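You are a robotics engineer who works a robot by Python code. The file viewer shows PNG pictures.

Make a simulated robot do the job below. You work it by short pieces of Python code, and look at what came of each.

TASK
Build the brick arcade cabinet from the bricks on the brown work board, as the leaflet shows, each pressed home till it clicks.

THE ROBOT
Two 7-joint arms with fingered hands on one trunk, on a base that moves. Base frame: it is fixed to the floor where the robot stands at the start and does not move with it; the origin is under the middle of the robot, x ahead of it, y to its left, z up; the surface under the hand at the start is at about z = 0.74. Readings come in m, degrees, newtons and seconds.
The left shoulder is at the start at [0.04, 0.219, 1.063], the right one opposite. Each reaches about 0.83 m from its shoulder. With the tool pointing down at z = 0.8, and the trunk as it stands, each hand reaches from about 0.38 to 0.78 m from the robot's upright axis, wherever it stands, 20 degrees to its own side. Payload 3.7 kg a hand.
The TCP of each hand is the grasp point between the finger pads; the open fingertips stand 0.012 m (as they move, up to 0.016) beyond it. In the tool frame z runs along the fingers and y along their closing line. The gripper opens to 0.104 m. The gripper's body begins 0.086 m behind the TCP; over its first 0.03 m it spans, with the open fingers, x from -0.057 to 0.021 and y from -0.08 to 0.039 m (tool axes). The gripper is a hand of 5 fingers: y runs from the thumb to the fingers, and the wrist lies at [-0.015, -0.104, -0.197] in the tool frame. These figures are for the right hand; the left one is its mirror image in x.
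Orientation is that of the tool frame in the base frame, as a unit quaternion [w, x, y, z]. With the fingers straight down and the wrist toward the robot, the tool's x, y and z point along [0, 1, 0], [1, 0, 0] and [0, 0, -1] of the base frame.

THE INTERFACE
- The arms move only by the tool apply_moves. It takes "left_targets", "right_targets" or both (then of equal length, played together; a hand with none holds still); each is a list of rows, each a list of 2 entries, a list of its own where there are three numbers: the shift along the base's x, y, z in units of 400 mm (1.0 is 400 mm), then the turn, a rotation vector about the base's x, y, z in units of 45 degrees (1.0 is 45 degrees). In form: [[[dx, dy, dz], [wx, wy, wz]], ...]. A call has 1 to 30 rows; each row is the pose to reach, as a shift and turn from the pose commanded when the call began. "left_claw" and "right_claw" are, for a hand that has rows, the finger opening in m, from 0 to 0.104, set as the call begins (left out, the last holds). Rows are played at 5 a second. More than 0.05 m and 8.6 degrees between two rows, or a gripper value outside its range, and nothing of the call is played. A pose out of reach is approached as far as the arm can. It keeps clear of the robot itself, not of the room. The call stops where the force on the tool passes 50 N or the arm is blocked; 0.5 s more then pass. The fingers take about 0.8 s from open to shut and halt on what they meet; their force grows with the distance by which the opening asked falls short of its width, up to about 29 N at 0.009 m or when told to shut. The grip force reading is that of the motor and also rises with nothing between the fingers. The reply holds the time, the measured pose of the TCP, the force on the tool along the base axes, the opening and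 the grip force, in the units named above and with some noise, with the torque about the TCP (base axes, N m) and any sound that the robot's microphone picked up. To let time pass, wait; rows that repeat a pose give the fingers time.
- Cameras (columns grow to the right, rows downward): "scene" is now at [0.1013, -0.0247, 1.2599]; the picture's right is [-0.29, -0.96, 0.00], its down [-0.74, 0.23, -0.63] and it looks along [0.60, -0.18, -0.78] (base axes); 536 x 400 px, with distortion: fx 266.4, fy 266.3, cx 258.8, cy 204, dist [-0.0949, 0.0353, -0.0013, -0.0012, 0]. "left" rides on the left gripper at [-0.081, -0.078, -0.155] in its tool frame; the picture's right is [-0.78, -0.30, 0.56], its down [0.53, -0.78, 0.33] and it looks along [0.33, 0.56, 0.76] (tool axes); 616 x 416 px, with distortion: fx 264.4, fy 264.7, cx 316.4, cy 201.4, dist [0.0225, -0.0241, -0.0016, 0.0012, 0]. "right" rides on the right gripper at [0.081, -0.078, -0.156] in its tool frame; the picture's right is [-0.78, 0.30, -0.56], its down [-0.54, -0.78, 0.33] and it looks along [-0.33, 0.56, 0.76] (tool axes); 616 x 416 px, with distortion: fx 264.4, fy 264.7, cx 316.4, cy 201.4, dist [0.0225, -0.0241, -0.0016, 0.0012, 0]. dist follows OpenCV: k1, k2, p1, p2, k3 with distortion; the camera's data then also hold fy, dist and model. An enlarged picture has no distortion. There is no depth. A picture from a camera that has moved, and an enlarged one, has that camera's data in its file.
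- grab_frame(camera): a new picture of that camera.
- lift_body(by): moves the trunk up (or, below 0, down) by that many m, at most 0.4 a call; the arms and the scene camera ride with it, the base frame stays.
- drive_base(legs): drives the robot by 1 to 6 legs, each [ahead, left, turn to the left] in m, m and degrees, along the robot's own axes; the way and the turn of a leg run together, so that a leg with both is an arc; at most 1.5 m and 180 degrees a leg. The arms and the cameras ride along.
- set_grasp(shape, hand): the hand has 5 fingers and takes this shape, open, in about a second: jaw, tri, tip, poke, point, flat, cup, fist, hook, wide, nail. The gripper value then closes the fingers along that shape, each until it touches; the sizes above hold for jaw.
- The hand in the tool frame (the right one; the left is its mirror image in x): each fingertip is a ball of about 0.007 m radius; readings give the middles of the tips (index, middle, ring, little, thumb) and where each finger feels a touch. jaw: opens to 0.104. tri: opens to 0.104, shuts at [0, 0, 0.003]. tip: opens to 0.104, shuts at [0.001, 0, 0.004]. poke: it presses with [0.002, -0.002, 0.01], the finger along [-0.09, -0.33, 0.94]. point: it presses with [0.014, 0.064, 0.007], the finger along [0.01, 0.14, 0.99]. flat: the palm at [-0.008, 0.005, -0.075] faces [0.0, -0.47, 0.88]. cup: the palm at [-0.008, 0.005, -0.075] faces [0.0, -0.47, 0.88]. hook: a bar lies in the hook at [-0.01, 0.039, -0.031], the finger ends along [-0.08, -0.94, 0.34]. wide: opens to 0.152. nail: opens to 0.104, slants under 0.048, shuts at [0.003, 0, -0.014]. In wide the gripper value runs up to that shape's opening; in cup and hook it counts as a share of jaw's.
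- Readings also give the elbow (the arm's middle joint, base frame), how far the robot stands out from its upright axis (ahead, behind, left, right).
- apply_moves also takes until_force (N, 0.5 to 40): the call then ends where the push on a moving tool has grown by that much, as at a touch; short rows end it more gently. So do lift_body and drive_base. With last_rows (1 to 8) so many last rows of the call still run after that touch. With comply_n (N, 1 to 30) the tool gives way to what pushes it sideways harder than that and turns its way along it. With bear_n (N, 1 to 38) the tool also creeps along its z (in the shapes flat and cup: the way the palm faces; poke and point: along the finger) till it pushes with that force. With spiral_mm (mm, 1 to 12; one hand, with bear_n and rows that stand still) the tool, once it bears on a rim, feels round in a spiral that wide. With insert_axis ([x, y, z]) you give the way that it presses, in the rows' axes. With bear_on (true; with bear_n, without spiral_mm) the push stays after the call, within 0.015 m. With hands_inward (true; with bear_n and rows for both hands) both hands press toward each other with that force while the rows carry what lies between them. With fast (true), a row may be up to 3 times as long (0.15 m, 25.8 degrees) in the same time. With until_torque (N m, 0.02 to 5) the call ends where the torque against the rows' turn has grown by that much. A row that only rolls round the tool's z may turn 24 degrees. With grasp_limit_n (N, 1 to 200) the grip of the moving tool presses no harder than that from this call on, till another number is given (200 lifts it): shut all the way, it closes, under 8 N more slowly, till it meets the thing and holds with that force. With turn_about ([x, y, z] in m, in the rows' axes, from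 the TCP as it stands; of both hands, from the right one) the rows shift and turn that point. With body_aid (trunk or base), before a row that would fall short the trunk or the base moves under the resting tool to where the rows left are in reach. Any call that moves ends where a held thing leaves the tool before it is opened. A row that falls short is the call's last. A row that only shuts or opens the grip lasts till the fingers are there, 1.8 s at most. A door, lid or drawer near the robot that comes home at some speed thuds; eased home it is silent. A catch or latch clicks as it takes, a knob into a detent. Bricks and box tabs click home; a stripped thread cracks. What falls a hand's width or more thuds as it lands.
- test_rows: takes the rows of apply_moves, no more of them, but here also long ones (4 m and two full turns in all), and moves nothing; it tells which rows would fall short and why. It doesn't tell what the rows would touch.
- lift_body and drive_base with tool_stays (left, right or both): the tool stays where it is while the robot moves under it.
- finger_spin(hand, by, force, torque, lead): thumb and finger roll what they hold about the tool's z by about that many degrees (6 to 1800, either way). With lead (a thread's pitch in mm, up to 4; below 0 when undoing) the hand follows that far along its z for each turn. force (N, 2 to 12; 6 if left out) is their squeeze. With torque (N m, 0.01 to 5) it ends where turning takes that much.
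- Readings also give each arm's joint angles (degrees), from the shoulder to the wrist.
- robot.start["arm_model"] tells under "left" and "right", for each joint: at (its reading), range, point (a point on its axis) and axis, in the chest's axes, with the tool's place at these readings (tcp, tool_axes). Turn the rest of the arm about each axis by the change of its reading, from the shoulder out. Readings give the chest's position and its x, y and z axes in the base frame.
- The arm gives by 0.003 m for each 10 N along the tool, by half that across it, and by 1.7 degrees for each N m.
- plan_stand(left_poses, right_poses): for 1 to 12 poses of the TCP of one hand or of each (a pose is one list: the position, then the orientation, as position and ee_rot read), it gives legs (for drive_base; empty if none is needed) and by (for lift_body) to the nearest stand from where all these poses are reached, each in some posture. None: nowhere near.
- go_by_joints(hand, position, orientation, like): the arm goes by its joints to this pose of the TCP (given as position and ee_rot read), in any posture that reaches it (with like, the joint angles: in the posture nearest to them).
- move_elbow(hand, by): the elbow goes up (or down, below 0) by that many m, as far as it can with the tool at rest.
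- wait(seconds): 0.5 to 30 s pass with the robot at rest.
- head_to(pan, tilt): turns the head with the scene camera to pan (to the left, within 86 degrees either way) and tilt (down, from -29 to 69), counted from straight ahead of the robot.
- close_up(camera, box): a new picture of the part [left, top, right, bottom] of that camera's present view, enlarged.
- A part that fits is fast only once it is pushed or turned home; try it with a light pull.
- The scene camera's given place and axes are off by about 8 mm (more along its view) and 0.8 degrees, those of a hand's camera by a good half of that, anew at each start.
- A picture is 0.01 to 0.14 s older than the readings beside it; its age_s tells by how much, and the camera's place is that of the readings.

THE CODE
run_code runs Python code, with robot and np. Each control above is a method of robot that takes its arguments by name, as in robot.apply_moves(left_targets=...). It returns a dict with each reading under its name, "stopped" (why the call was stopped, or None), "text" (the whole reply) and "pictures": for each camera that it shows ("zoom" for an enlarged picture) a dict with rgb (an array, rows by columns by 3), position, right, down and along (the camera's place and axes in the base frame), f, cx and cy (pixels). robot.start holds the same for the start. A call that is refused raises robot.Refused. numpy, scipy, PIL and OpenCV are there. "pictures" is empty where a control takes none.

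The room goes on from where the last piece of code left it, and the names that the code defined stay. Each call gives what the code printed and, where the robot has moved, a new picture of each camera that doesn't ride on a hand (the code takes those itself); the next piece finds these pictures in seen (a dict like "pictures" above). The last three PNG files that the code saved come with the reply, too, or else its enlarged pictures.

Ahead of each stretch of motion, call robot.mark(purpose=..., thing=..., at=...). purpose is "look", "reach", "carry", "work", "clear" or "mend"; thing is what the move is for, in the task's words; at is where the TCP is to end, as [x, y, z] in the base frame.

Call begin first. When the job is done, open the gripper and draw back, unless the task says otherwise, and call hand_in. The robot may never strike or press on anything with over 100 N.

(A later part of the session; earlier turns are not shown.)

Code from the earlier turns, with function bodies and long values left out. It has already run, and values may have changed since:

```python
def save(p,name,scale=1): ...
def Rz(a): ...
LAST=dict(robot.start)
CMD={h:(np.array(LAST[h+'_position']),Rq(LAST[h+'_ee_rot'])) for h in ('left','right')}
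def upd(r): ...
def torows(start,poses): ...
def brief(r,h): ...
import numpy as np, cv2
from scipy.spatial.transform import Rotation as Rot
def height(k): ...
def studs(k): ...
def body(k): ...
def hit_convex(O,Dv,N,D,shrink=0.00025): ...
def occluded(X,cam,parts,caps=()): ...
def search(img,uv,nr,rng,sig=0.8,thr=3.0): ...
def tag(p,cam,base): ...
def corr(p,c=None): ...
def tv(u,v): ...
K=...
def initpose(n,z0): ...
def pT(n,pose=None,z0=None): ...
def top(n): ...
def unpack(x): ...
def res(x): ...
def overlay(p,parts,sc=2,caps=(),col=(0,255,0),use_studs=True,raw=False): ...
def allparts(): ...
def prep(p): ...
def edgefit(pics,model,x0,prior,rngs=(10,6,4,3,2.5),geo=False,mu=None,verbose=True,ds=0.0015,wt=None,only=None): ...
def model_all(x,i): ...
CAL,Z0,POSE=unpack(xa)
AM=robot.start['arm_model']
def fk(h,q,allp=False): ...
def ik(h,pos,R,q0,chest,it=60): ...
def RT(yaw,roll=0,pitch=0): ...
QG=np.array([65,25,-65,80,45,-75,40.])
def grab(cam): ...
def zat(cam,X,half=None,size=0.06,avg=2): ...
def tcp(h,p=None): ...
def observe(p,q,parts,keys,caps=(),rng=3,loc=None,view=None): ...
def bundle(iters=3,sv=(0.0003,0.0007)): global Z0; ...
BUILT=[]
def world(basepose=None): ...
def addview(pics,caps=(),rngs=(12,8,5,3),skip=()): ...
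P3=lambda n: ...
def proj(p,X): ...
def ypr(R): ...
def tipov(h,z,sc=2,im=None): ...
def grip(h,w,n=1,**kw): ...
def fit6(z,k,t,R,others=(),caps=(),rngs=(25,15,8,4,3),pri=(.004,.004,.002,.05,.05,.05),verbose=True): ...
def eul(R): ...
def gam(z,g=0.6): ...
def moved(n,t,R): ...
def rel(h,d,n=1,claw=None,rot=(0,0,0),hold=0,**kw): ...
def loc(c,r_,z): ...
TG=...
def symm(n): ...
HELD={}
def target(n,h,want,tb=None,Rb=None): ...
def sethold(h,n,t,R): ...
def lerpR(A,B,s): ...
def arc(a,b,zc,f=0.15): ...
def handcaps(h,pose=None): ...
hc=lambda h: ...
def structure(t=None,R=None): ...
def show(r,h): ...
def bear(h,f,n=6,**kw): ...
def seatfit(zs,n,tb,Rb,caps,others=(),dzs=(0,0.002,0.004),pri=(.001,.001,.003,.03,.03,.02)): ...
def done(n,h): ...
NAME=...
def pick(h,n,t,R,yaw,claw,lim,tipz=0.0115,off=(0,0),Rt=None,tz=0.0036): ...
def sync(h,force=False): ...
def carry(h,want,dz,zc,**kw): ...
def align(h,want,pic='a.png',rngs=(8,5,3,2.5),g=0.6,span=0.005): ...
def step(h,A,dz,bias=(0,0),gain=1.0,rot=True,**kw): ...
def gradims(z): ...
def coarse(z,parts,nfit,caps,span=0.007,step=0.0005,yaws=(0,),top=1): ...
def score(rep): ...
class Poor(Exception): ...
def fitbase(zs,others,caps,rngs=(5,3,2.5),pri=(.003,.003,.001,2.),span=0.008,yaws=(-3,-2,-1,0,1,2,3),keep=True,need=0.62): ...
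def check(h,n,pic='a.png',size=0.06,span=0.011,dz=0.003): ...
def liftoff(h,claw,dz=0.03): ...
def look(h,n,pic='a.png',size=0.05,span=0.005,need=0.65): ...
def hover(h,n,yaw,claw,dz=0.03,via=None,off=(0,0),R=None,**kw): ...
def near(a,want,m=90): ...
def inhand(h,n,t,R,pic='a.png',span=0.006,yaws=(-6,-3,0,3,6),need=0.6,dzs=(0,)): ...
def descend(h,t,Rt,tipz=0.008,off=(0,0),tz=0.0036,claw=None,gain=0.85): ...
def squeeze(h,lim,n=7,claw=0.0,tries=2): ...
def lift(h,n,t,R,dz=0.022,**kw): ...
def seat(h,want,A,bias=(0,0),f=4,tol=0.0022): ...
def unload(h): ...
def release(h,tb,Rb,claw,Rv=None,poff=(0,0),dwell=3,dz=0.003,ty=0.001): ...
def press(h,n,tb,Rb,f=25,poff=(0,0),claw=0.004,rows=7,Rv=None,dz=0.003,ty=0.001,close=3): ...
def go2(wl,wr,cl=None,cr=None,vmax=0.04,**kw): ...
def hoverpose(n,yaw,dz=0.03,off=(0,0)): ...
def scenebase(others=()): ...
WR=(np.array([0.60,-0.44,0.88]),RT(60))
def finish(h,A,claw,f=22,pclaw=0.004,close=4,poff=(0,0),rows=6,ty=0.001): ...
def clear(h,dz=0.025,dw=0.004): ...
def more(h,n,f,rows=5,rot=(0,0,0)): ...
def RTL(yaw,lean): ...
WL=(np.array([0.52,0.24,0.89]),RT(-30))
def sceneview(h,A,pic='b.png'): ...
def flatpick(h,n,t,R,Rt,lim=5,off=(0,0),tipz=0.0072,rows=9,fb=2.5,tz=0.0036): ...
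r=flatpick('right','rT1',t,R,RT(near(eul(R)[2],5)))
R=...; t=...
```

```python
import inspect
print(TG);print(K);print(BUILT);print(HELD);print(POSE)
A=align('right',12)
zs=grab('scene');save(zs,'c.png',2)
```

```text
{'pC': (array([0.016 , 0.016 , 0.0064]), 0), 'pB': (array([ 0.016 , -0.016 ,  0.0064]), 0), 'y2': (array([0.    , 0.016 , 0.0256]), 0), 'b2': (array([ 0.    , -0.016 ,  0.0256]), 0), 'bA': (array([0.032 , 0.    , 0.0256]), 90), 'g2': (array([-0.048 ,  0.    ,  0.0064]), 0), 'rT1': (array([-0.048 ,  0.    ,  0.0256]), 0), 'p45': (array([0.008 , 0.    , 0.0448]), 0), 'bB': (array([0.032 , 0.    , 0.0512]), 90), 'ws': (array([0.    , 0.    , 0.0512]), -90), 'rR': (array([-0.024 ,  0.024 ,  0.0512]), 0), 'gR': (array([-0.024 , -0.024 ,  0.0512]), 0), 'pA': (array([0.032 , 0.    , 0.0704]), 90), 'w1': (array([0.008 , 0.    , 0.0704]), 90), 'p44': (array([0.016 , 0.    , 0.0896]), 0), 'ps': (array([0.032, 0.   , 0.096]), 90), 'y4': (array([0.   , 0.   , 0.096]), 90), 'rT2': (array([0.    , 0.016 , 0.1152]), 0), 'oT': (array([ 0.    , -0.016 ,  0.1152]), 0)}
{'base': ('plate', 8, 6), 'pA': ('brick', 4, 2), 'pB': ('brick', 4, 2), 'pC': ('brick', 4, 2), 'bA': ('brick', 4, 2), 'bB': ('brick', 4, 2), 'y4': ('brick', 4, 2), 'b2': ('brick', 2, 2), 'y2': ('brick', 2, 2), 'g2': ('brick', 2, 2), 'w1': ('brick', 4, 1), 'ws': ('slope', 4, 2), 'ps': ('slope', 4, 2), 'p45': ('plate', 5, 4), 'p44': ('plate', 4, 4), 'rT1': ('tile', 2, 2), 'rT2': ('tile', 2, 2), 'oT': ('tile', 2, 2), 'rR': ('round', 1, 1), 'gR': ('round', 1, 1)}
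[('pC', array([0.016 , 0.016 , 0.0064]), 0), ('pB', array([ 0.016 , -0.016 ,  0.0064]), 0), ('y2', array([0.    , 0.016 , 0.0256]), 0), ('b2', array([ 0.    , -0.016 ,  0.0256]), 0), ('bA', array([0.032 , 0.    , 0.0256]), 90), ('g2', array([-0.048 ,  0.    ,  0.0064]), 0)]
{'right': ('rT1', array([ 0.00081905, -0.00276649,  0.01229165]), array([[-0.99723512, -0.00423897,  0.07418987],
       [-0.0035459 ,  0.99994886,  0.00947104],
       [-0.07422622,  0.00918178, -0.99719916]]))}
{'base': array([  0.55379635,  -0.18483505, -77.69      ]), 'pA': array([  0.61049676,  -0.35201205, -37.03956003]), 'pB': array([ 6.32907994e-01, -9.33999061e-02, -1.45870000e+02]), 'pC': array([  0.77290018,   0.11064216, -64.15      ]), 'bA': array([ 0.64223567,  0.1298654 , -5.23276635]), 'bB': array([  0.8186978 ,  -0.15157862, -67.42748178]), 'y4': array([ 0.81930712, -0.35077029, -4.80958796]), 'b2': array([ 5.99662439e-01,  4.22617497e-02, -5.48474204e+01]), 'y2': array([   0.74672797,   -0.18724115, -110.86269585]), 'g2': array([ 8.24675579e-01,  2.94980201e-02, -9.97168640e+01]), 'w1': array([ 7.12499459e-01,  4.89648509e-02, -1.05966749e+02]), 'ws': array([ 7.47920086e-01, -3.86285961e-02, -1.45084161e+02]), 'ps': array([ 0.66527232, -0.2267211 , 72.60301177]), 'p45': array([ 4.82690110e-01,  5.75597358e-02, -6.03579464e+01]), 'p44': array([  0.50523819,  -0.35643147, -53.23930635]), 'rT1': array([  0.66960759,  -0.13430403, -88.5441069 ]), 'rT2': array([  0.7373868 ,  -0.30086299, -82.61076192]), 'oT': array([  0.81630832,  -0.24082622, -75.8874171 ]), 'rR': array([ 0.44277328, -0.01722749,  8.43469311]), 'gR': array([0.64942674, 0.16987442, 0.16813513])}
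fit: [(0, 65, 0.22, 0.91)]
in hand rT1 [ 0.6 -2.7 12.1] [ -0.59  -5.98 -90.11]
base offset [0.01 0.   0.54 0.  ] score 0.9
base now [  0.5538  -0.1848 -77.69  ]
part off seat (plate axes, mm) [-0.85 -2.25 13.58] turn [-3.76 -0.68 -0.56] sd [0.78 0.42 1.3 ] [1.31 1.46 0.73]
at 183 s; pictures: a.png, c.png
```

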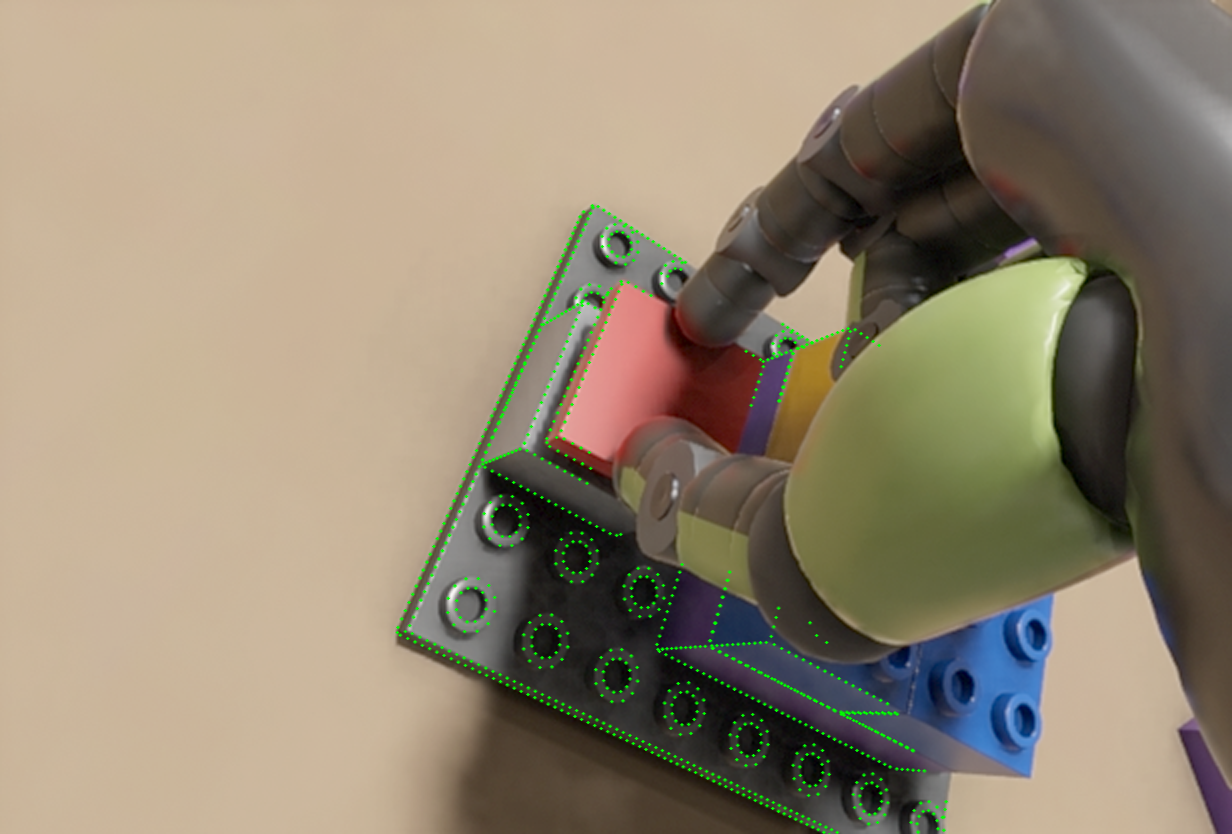

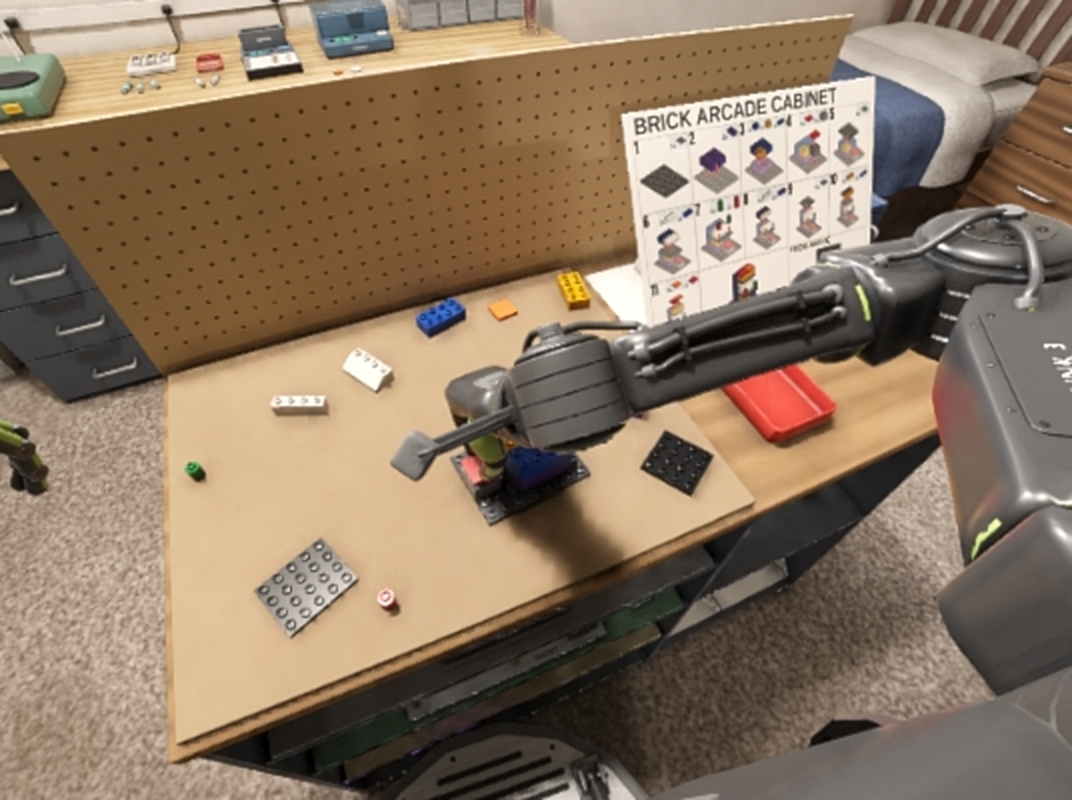

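```python
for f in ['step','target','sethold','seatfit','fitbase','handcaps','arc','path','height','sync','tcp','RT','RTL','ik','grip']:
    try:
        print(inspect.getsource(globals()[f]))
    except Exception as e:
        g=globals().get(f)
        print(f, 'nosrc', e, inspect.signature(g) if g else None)
print(ypr(A['Rt']),ypr(A['Rc']),A['pt'],A['p'])
```

```text
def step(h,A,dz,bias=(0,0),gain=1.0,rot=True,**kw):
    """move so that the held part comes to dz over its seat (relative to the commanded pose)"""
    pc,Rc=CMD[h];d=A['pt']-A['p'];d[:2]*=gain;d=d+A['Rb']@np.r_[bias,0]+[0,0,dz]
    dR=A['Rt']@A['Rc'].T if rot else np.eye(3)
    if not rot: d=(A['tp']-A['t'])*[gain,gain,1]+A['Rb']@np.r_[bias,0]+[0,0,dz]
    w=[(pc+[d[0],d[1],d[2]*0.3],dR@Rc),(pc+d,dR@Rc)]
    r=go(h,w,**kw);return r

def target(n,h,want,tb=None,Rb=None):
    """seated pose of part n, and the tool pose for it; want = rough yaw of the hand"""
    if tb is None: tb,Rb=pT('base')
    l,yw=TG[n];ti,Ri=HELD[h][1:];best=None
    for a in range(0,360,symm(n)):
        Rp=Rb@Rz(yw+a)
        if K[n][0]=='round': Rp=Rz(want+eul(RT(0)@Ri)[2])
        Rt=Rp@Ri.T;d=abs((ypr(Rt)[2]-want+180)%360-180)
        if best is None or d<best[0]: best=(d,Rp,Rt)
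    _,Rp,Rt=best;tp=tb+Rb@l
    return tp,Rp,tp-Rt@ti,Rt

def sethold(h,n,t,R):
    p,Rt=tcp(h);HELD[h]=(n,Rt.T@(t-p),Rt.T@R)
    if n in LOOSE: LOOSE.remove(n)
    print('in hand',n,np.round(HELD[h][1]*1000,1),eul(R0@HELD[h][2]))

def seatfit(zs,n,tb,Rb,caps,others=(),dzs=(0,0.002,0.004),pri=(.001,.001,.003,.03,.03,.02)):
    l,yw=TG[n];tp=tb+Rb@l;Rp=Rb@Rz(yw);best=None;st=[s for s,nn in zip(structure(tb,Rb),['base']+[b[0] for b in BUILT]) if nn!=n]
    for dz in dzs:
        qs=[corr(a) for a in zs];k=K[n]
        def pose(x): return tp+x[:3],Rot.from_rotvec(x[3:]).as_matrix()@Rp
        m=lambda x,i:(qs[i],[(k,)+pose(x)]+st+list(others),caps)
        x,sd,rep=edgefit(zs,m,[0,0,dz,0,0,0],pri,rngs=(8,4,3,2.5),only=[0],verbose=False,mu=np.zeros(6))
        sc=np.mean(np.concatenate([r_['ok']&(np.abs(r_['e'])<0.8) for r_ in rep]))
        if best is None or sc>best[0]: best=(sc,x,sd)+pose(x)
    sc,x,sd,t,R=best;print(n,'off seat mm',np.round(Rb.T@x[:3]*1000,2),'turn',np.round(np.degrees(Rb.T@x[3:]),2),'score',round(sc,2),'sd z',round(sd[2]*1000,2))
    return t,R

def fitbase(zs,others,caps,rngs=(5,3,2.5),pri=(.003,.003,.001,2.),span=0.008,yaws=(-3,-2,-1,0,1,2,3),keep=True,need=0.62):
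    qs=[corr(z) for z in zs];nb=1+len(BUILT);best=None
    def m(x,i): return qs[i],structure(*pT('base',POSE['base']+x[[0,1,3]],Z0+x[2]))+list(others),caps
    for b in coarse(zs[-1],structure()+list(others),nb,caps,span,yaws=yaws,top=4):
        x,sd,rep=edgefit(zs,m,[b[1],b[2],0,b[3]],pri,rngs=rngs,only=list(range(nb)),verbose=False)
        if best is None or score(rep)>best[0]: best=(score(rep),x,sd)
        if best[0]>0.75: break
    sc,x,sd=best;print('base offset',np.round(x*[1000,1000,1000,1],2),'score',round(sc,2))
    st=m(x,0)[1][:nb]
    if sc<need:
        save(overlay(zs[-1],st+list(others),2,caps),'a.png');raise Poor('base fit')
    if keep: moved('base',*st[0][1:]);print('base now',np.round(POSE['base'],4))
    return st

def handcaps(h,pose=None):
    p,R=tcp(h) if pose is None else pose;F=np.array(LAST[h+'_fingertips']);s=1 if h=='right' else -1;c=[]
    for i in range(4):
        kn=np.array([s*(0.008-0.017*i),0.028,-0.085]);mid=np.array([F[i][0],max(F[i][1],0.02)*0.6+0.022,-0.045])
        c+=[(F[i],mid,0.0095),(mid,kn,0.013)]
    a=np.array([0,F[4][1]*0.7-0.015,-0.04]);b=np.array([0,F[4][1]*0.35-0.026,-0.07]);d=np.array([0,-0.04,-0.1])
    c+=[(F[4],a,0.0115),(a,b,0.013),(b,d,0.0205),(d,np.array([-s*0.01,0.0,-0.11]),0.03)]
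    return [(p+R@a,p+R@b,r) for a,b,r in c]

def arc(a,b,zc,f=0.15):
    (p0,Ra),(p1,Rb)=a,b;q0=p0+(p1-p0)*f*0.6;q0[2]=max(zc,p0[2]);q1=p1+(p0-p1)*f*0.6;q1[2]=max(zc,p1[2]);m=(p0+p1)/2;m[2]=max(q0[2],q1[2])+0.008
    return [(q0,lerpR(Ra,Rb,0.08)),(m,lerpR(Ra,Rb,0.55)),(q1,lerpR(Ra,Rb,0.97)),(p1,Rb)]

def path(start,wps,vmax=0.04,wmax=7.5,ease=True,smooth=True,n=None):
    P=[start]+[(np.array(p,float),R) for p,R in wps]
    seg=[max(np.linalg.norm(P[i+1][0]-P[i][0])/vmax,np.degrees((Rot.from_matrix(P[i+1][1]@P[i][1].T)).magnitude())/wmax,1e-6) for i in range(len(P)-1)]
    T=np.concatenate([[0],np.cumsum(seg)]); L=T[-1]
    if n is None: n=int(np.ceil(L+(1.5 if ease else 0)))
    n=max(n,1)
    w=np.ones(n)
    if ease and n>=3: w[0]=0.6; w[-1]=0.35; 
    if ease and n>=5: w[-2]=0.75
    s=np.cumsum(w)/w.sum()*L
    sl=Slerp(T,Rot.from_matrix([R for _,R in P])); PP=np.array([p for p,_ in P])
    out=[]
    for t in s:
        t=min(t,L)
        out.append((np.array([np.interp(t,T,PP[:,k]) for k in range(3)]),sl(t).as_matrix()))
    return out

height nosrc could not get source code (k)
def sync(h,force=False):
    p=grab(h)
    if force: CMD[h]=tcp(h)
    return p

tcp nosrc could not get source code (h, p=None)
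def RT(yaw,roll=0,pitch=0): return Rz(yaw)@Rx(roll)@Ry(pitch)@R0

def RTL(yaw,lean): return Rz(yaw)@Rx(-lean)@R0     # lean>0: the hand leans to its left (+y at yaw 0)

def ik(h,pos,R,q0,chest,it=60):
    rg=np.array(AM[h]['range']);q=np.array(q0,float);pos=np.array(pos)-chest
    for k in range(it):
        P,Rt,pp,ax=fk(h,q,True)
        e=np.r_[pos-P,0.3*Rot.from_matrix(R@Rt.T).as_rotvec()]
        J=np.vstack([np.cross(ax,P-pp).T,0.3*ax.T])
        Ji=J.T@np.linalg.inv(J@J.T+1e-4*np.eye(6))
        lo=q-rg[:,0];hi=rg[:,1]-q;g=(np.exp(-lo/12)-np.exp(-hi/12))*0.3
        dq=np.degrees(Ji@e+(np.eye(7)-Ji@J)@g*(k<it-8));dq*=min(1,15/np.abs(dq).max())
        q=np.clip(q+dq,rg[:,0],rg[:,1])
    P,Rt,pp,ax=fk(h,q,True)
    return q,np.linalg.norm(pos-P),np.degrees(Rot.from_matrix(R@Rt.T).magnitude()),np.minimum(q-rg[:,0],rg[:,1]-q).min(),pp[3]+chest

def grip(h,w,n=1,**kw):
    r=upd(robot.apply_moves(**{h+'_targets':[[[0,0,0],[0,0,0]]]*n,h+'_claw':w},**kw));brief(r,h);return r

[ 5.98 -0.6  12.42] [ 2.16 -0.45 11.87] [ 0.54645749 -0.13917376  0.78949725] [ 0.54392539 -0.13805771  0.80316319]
at 183 s; pictures: none, as the robot has not moved
```

```python
robot.mark(purpose='carry',thing=NAME['rT1'],at=[float(a) for a in A['pt']])
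A,ok=seat('right',12,A);print(ok)
```

```text
t=183.4 stop=None right pos=[ 0.5469 -0.1372  0.796 ] rpy=[ 6.1 -0.6 12.7] F=[0.2, -0.8, -0.5] T=[-0.04, 0.0, 0.02] w=0.0233 gf=5.2 {'right_touch': [[-0.0045, 0.014, 0.0101], None, None, None, [-0.0047, -0.0169, 0.0102]]}
fit: [(0, 64, 0.15, 1.0)]
in hand rT1 [ 0.3 -2.2 12.5] [ -1.05  -5.63 -89.94]
base offset [ 0.78  1.61  1.28 -0.17] score 0.91
base now [  0.5546  -0.1832 -77.86  ]
part off seat (plate axes, mm) [1.09 0.62 5.11] turn [0.47 0.61 0.5 ] sd [0.74 0.31 1.32] [1.23 1.32 0.57]
t=184.4 stop=stopped in row 2 (right hand): the force on the tool changed by as much as was asked; the commanded pose now lies on the row's line, as far along as the tool got right pos=[ 0.5474 -0.1377  0.7959] rpy=[ 5.9 -0.9 12.2] F=[-0.4, -0.4, 1.1] T=[0.04, -0.02, 0.0] w=0.0233 gf=5.0 {'right_touch': [[-0.003, 0.0143, 0.01], None, None, None, [-0.0048, -0.0174, 0.01]]}
fit: [(0, 63, 0.11, 1.0)]
in hand rT1 [-0.1 -2.1 12.7] [ -1.32  -5.43 -89.61]
base offset [-1.09 -1.14  0.24  0.04] score 0.9
base now [  0.5535  -0.1844 -77.82  ]
part off seat (plate axes, mm) [2.02 1.34 4.65] turn [0.37 0.53 0.26] sd [0.75 0.32 1.31] [1.2  1.3  0.56]
True
at 184 s; pictures: scene, a.png
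```

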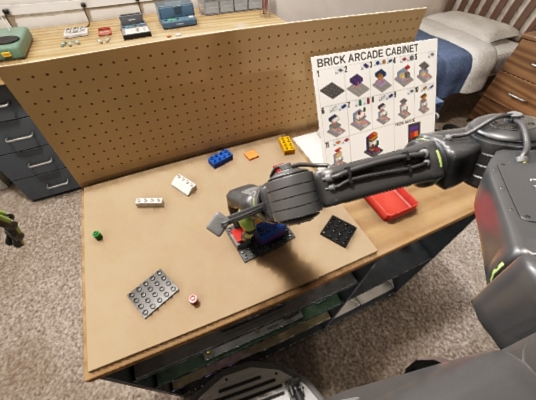

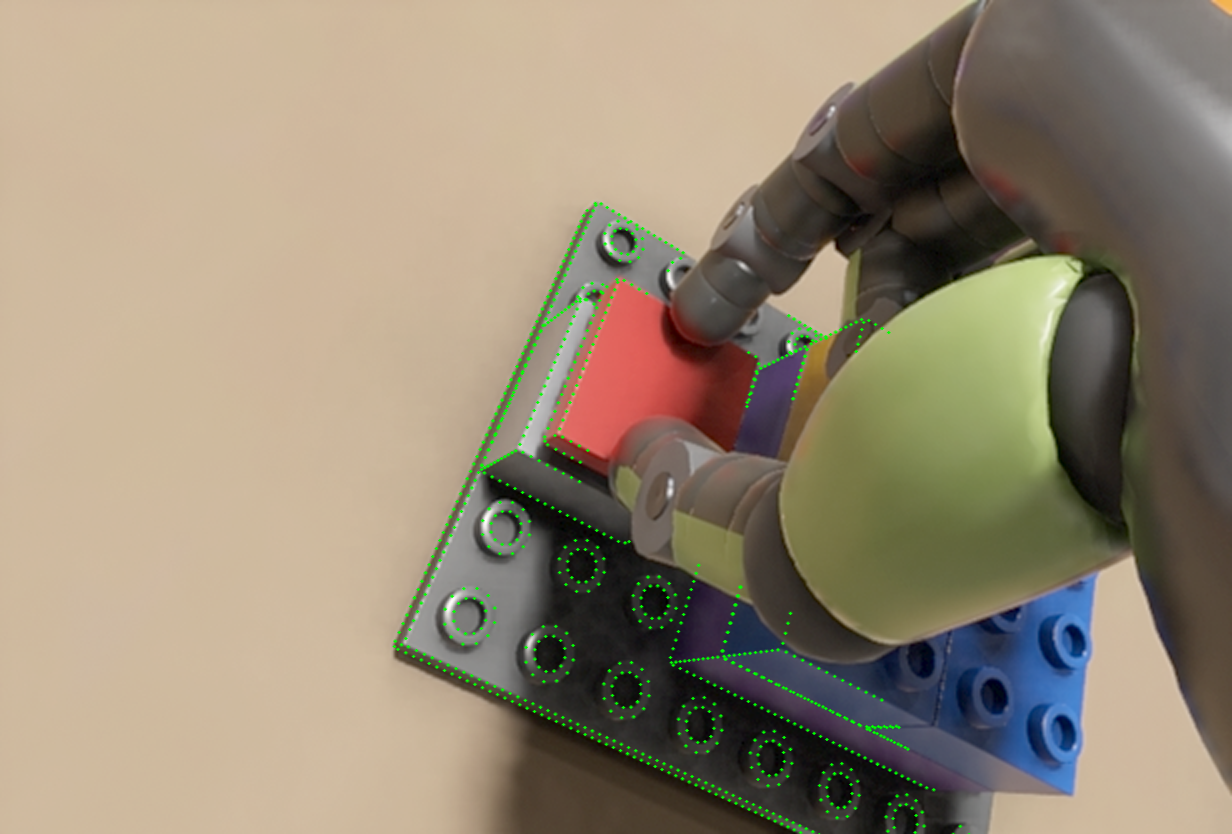

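```python
zs=gam(zat('scene',A['t'],size=0.05,avg=3))
caps=handcaps('right')
tb,Rb=A['tb'],A['Rb']
st=fitbase([zs],[(K['rT1'],A['t'],A['R'])],caps,span=0.004,keep=False,need=0.4)
save(overlay(zs,st+[(K['rT1'],A['t']+(st[0][1]-tb),A['R'])],2,caps),'b.png')
save(zs,'c.png',2)
print(st[0][1],tb)
```

```text
base offset [0.   1.16 0.33 0.09] score 0.8
[ 0.55350523 -0.18320777  0.75167141] [ 0.55350287 -0.1843649   0.75158422]
at 184 s; pictures: b.png, c.png
```

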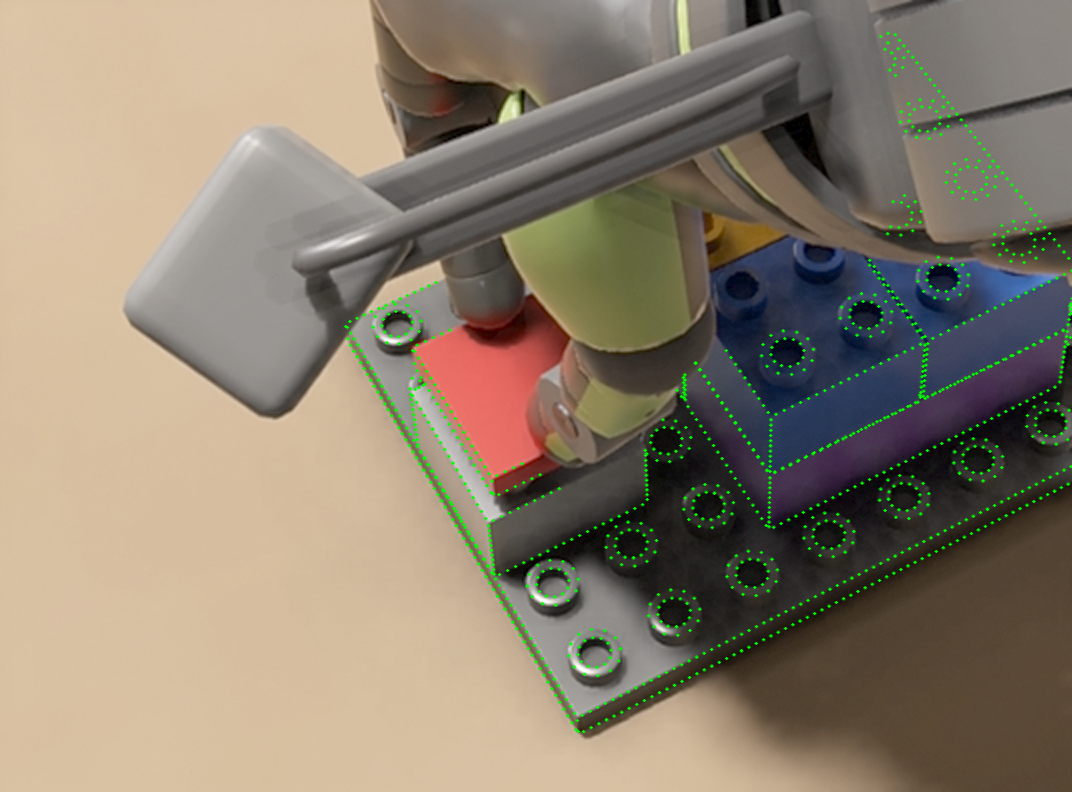

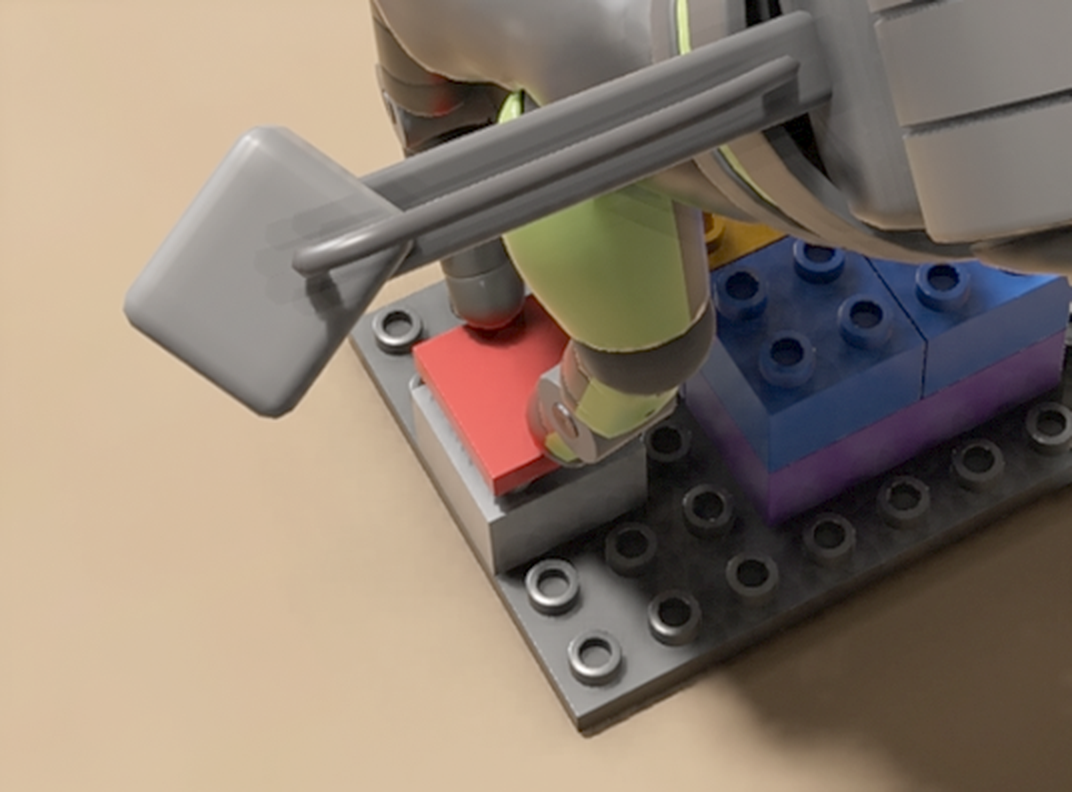

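```python
def both(h,A,size=0.05,pic='b.png',dzpri=0.003):
    """held part relative to the model, from the hand camera and the scene camera"""
    n=HELD[h][0];k=K[n];caps=A['caps'];l,yw=TG[n]
    zs=gam(zat('scene',A['t'],size=size,avg=3))
    st=fitbase([zs],[(k,A['t'],A['R'])],caps,span=0.004,keep=False,need=0.35)
    B=[(A['tb'],A['Rb']),st[0][1:]];Z=[A['z'][0],zs];Q=[corr(z) for z in Z]
    e0=A['Rb'].T@(A['t']-A['tb']);Rl=A['Rb'].T@A['R']
    def m(x,i):
        tb,Rb=B[i];return Q[i],[(k,tb+Rb@(e0+x[:3]),Rb@Rot.from_rotvec(x[3:]).as_matrix()@Rl)]+structure(tb,Rb),caps
    x,sd,rep=edgefit(Z,m,np.zeros(6),(.002,.002,dzpri,.04,.04,.03 if k[0]!='round' else 1e-4),rngs=(6,4,3,2.5),only=[0],verbose=False)
    print('both: off seat',np.round((e0+x[:3]-l)*1000,2),'turn',eul(Rot.from_rotvec(x[3:]).as_matrix()@Rl@Rz(-yw)),'sd',np.round(sd[:3]*1000,2),'score',round(score(rep),2))
    if pic: save(overlay(zs,m(x,1)[1],2,caps),pic)
    return e0+x[:3]-l
e=both('right',A)
```

```text
base offset [0.02 1.16 0.29 0.09] score 0.8
both: off seat [2.1  1.46 4.42] turn [-0.23  0.42  0.29] sd [0.41 0.65 1.13] score 0.92
at 184 s; pictures: b.png
```

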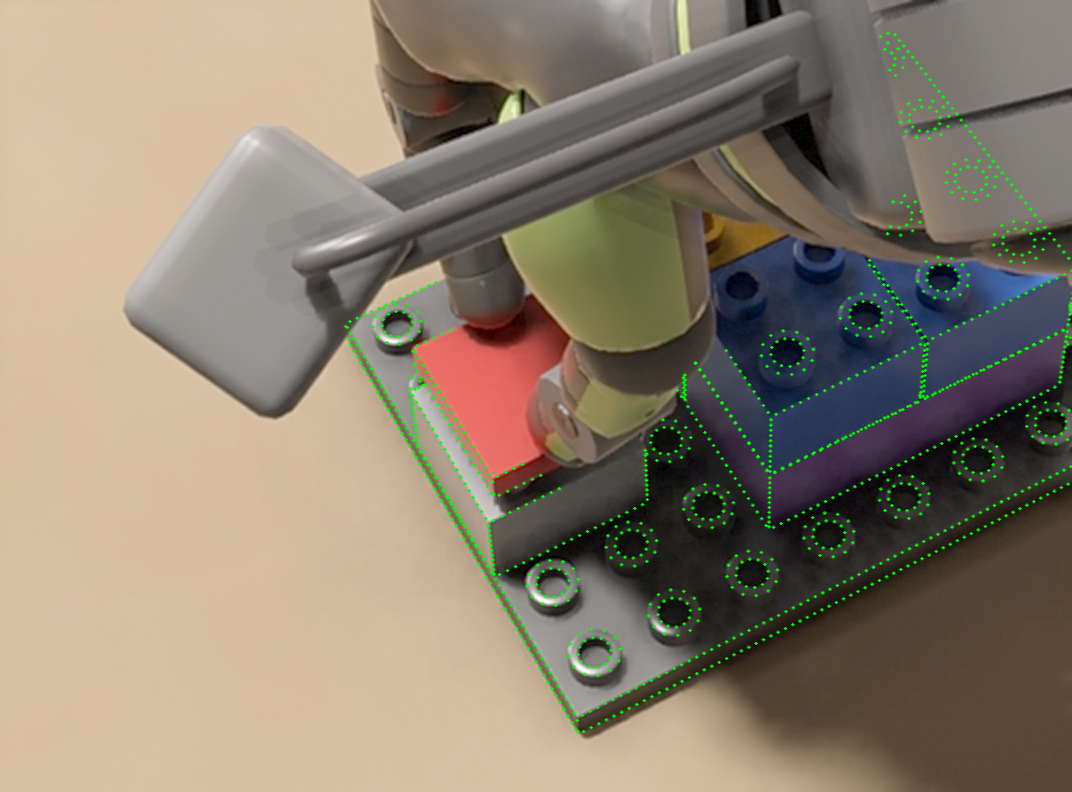

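```python
def nudge(h,A,e,up=0.0008,down=0.004,f=3.5):
    pc,Rc=CMD[h];p,Rm=tcp(h);d=-A['Rb']@np.r_[e[:2],0]
    z0=p[2]+up-0.0003*max(0,LAST[h+'_force'][2])
    poses=[(np.r_[pc[:2]+d[:2]*0.5,z0],Rc),(np.r_[pc[:2]+d[:2],z0],Rc),(np.r_[pc[:2]+d[:2],z0],Rc)]
    m=int(np.ceil((down+up)/0.0013))
    poses+=[(np.r_[pc[:2]+d[:2],z0-(down+up)*(i+1)/m],Rc) for i in range(m)]
    r=upd(robot.apply_moves(**{h+'_targets':torows(CMD[h],poses)},until_force=f));brief(r,h)
    if r['stopped']: sync(h,True);CMD[h]=(CMD[h][0]-[0,0,0.0005*max(0,r[h+'_force'][2])],CMD[h][1])
    else: CMD[h]=poses[-1]
    return r
print(CMD['right'][0],tcp('right')[0])
robot.mark(purpose='work',thing=NAME['rT1'],at=[float(a) for a in A['pt']])
r=nudge('right',A,e)
A=align('right',12);e=both('right',A)
```

```text
[ 0.54722565 -0.13997071  0.79397745] [ 0.54722565 -0.13997071  0.79452745]
t=186.5 stop=stopped in row 7 (right hand): the force on the tool changed by as much as was asked; the commanded pose now lies on the row's line, as far along as the tool got right pos=[ 0.5457 -0.1356  0.794 ] rpy=[ 5.9 -0.9 12.2] F=[0.4, -0.4, 0.4] T=[-0.02, 0.01, 0.0] w=0.0232 gf=5.4 {'right_touch': [[-0.0036, 0.0145, 0.0102], None, None, None, [-0.0057, -0.0169, 0.0101]]}
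fit: [(0, 64, 0.12, 0.88)]
in hand rT1 [-0.5 -2.2 12.6] [ -0.99  -6.03 -90.08]
base offset [-0.1  -0.6   0.06 -0.1 ] score 0.89
base now [  0.5534  -0.185  -77.92  ]
part off seat (plate axes, mm) [-0.3  -0.33  3.73] turn [-0.08  0.09  0.01] sd [0.75 0.32 1.3 ] [1.21 1.29 0.55]
base offset [0.16 1.64 0.43 0.01] score 0.76
both: off seat [-0.09 -0.07  3.27] turn [ 0.18 -0.34  0.02] sd [0.4  0.63 1.09] score 0.91
at 186 s; pictures: scene, a.png, b.png
```

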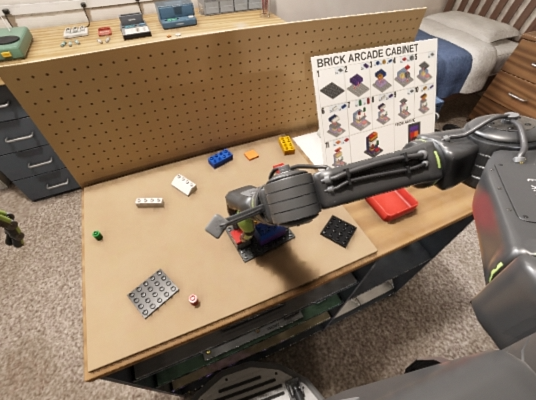

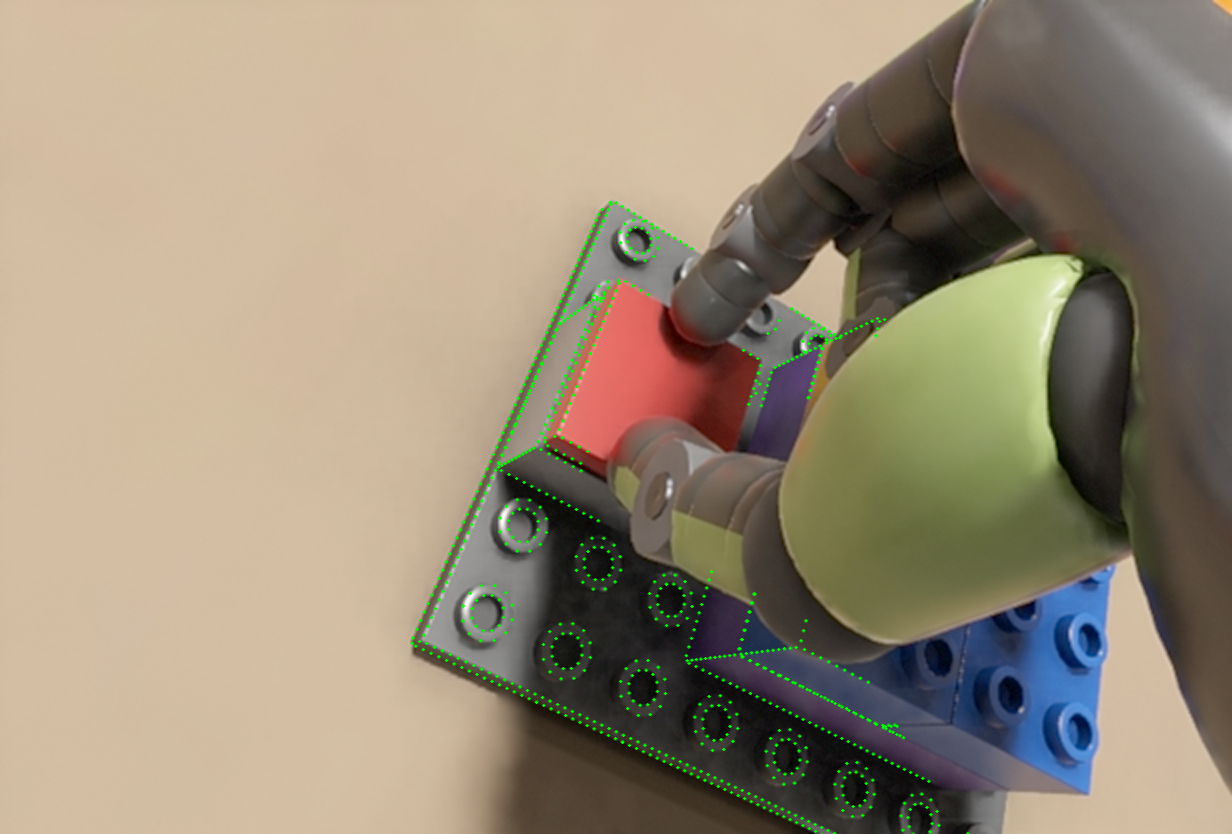

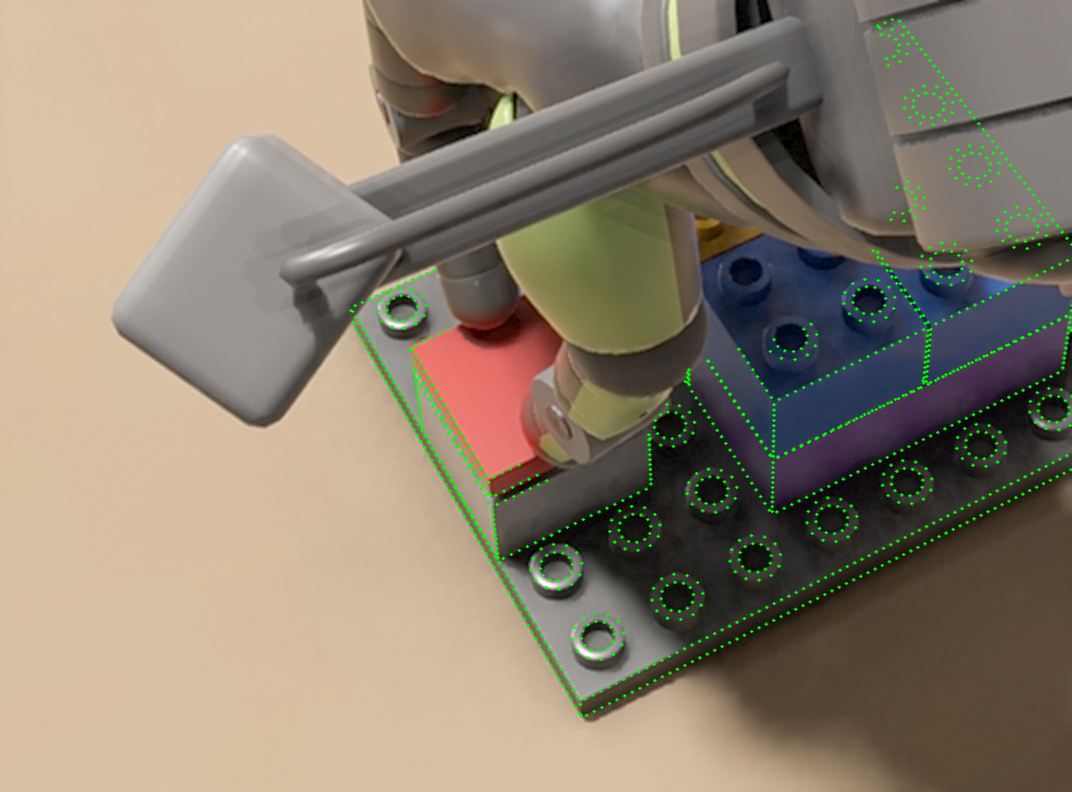

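```python
ok=finish('right',A,0.036,f=30,pclaw=0.003,close=4,rows=7,ty=0.0)
```

```text
t=188.7 stop=None right pos=[ 0.5439 -0.1345  0.8006] rpy=[-0.3  0.2 12.2] F=[-0.9, 0.0, 0.4] T=[0.0, 0.0, -0.03] w=0.034 gf=0.0 {}
base offset [ 0.17  0.97 -0.04 -0.  ] score 0.9
base now [  0.5536  -0.184  -77.92  ]
base offset [ 0.02 -0.03 -0.08 -0.01] score 0.88
base now [  0.5536  -0.184  -77.93  ]
rT1 off seat mm [0.08 0.11 2.81] turn [ 0.16 -0.81 -0.01] score 0.96 sd z 1.1
t=190.7 stop=None right pos=[ 0.5441 -0.1362  0.8005] rpy=[-0.3  0.2 12.2] F=[0.6, 0.5, -0.6] T=[0.02, 0.0, 0.01] w=0.0021 gf=0.1 {}
t=192.4 stop=None right pos=[ 0.5433 -0.1345  0.7927] rpy=[ 0.  -0.7 12.2] F=[-3.7, -3.8, 29.2] T=[0.01, 0.3, 0.0] w=0.0039 gf=0.0 {'right_touch': [[0.0039, 0.0111, 0.0115], None, None, None, [0.002, -0.0127, 0.0122]], 'heard': 'click'}
['right_mean force: [-2.29, -2.28, 20.22]', 'right_fingertips: [[0.0011, 0.0094, 0.005], [-0.0085, -0.0046, -0.0462], [-0.0249, -0.0068, -0.055], [-0.0364, -0.0086, -0.0627], [-0.0005, -0.01, 0.0034]]', 'right_touch: [[0.0039, 0.0111, 0.0115], -, -, -, [0.002, -0.0127, 0.0122]]', 'heard: click']
HEARD: click
base offset [ 0.81 -0.19  0.68  0.01] score 0.91
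base now [  0.5544  -0.1842 -77.92  ]
base offset [ 0.   -0.01  0.7  -0.  ] score 0.91
base now [  0.5544  -0.1842 -77.92  ]
rT1 off seat mm [ 0.23 -0.07  0.1 ] turn [-0.15  0.59  0.08] score 0.83 sd z 1.3
DONE
at 192 s; pictures: scene, b.png, a.png
```

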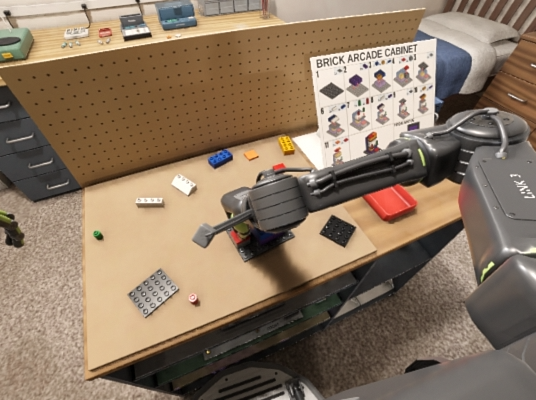

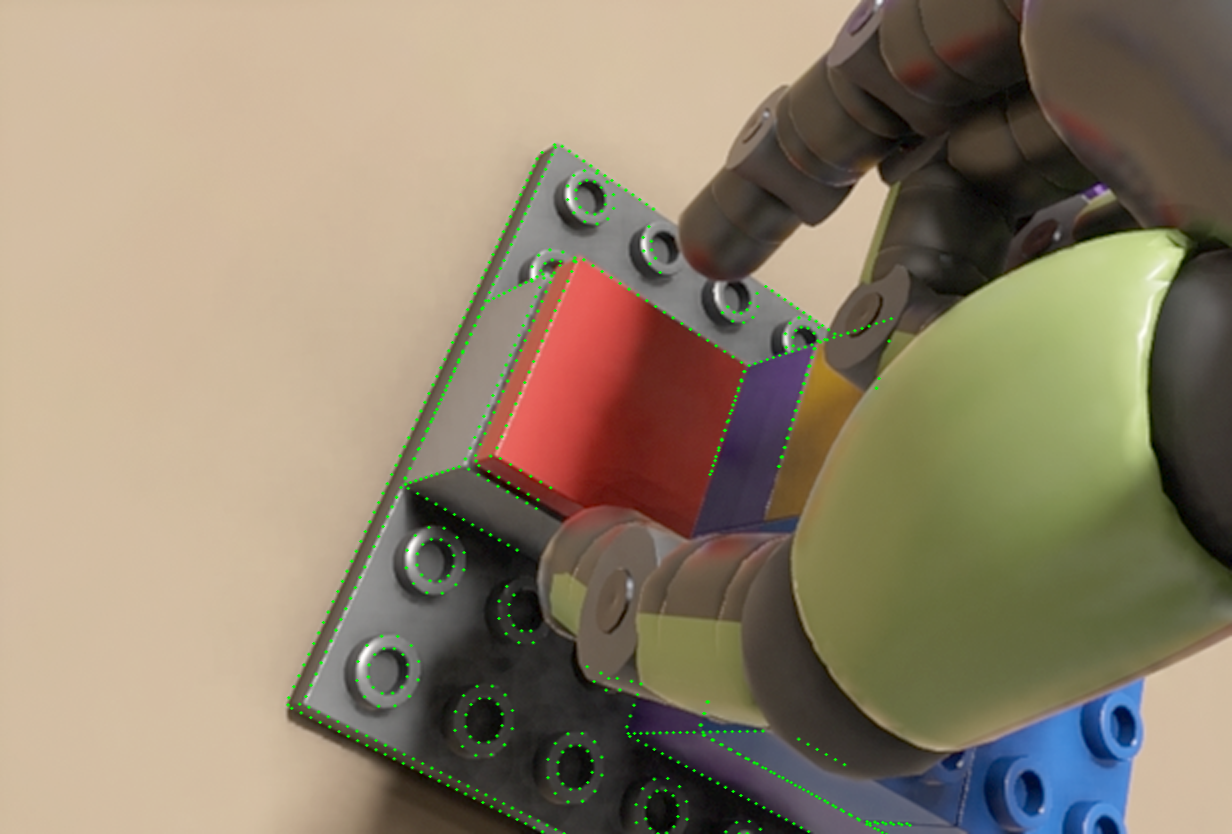

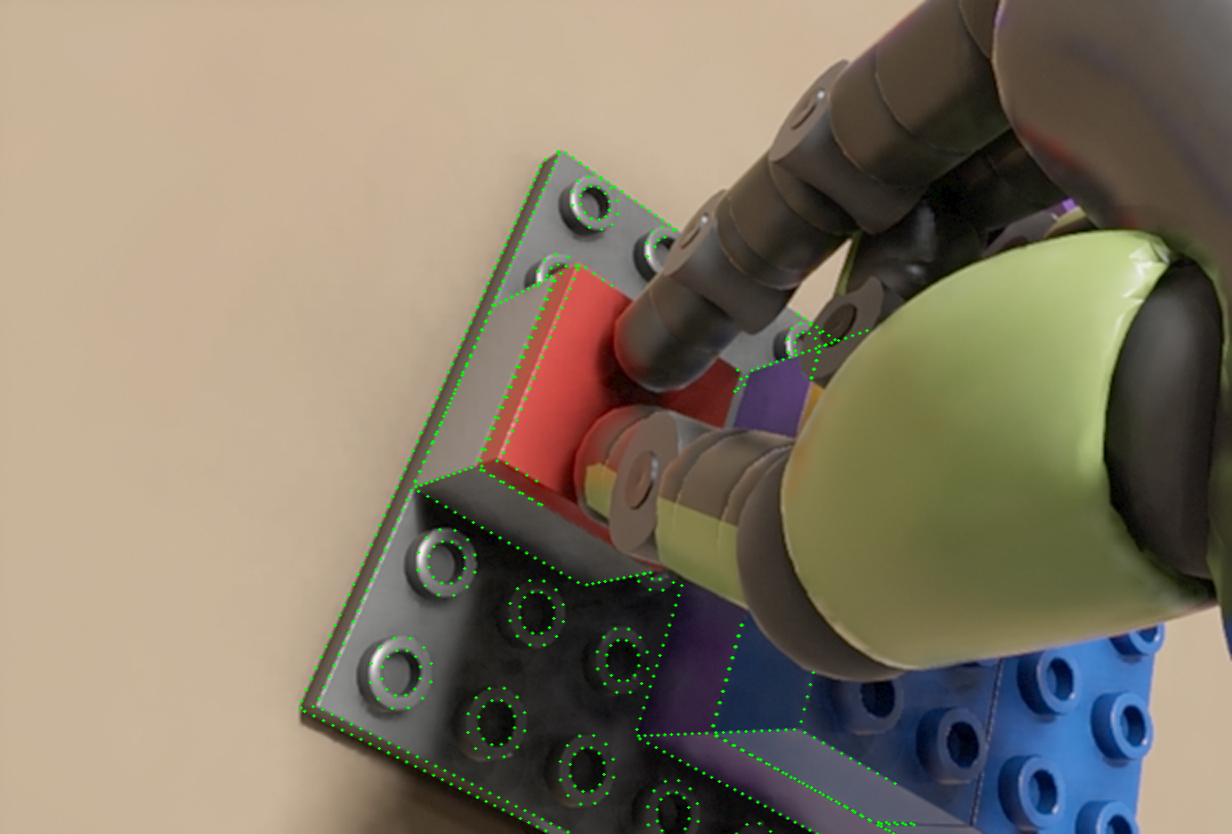

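```python
print(LAST['left_joint_angles'] if 'left_joint_angles' in LAST else [k for k in LAST.keys()])
print(WR[0],ypr(WR[1]),WL[0],ypr(WL[1]));print(QG)
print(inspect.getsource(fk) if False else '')
print(NAME)
```

```text
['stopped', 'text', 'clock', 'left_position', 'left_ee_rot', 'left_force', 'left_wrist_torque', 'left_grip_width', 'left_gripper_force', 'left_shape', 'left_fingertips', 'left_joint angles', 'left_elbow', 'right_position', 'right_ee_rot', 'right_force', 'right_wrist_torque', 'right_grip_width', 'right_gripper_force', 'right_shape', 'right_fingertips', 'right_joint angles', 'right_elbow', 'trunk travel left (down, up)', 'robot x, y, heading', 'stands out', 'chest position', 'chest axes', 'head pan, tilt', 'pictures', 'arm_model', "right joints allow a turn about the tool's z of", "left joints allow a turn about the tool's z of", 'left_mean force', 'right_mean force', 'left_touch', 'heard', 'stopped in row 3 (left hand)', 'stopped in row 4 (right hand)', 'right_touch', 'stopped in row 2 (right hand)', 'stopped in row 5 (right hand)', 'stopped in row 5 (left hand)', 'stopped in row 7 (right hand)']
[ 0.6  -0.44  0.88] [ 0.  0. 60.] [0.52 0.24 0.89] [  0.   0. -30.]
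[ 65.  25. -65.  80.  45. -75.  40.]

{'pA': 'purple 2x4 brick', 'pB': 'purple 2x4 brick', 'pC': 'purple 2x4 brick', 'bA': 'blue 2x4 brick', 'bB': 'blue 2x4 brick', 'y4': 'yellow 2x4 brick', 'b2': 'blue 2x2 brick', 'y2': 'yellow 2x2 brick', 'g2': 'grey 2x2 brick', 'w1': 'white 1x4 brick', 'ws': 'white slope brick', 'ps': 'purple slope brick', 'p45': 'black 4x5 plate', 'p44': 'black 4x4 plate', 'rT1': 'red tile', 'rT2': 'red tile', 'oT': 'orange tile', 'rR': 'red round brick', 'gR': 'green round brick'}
at 192 s; pictures: none, as the robot has not moved
```

```python
ch=np.array(LAST['chest position']);ql=LAST['left_joint angles'];print(ch,ql,LAST['right_joint angles'])
x,y,yw=POSE['p45'];tb,Rb=pT('base');tp=tb+Rb@TG['p45'][0]
for a,b in ((yw+90,12),(yw,-78)):
    q,e,er,m,el=ik('left',[x,y,Z0+0.011],RT(a),ql,ch);print(a,np.round(q),round(e,4),round(er,1),round(m,1),el.round(2))
    q,e,er,m,el=ik('left',tp+[0,0,0.011],RT(b),q,ch);print(b,np.round(q),round(e,4),round(er,1),round(m,1),el.round(2))
print(np.array(AM['left']['range']))
```

```text
[ 0.129  -0.0488  1.0662] [83.7, 84.1, -79.6, 121.3, 86.3, -57.1, 8.5] [82.8, 41.3, -99.7, 129.2, 38.8, -76.1, 84.6]
29.642053588476777 [  95.   22. -120.  132.   52.  -97.  145.] 0.0 0.0 12.1 [0.47 0.27 1.08]
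12 [  92.  -12. -103.   87.   58.  -91.  115.] 0.0 0.0 10.9 [0.47 0.09 1.07]
-60.35794641152322 [ 68.  58. -89. 129.  60. -48.  17.] 0.0 0.0 14.5 [0.34 0.43 1.  ]
-78 [ 78.   8. -87.  89.  77. -54.   2.] 0.0 0.0 31.4 [0.48 0.2  1.  ]
[[ -66.  170.]
 [ -23.  147.]
 [-147.  147.]
 [   2.  144.]
 [-164.  164.]
 [-115.  115.]
 [-172.  172.]]
at 192 s; pictures: none, as the robot has not moved
```

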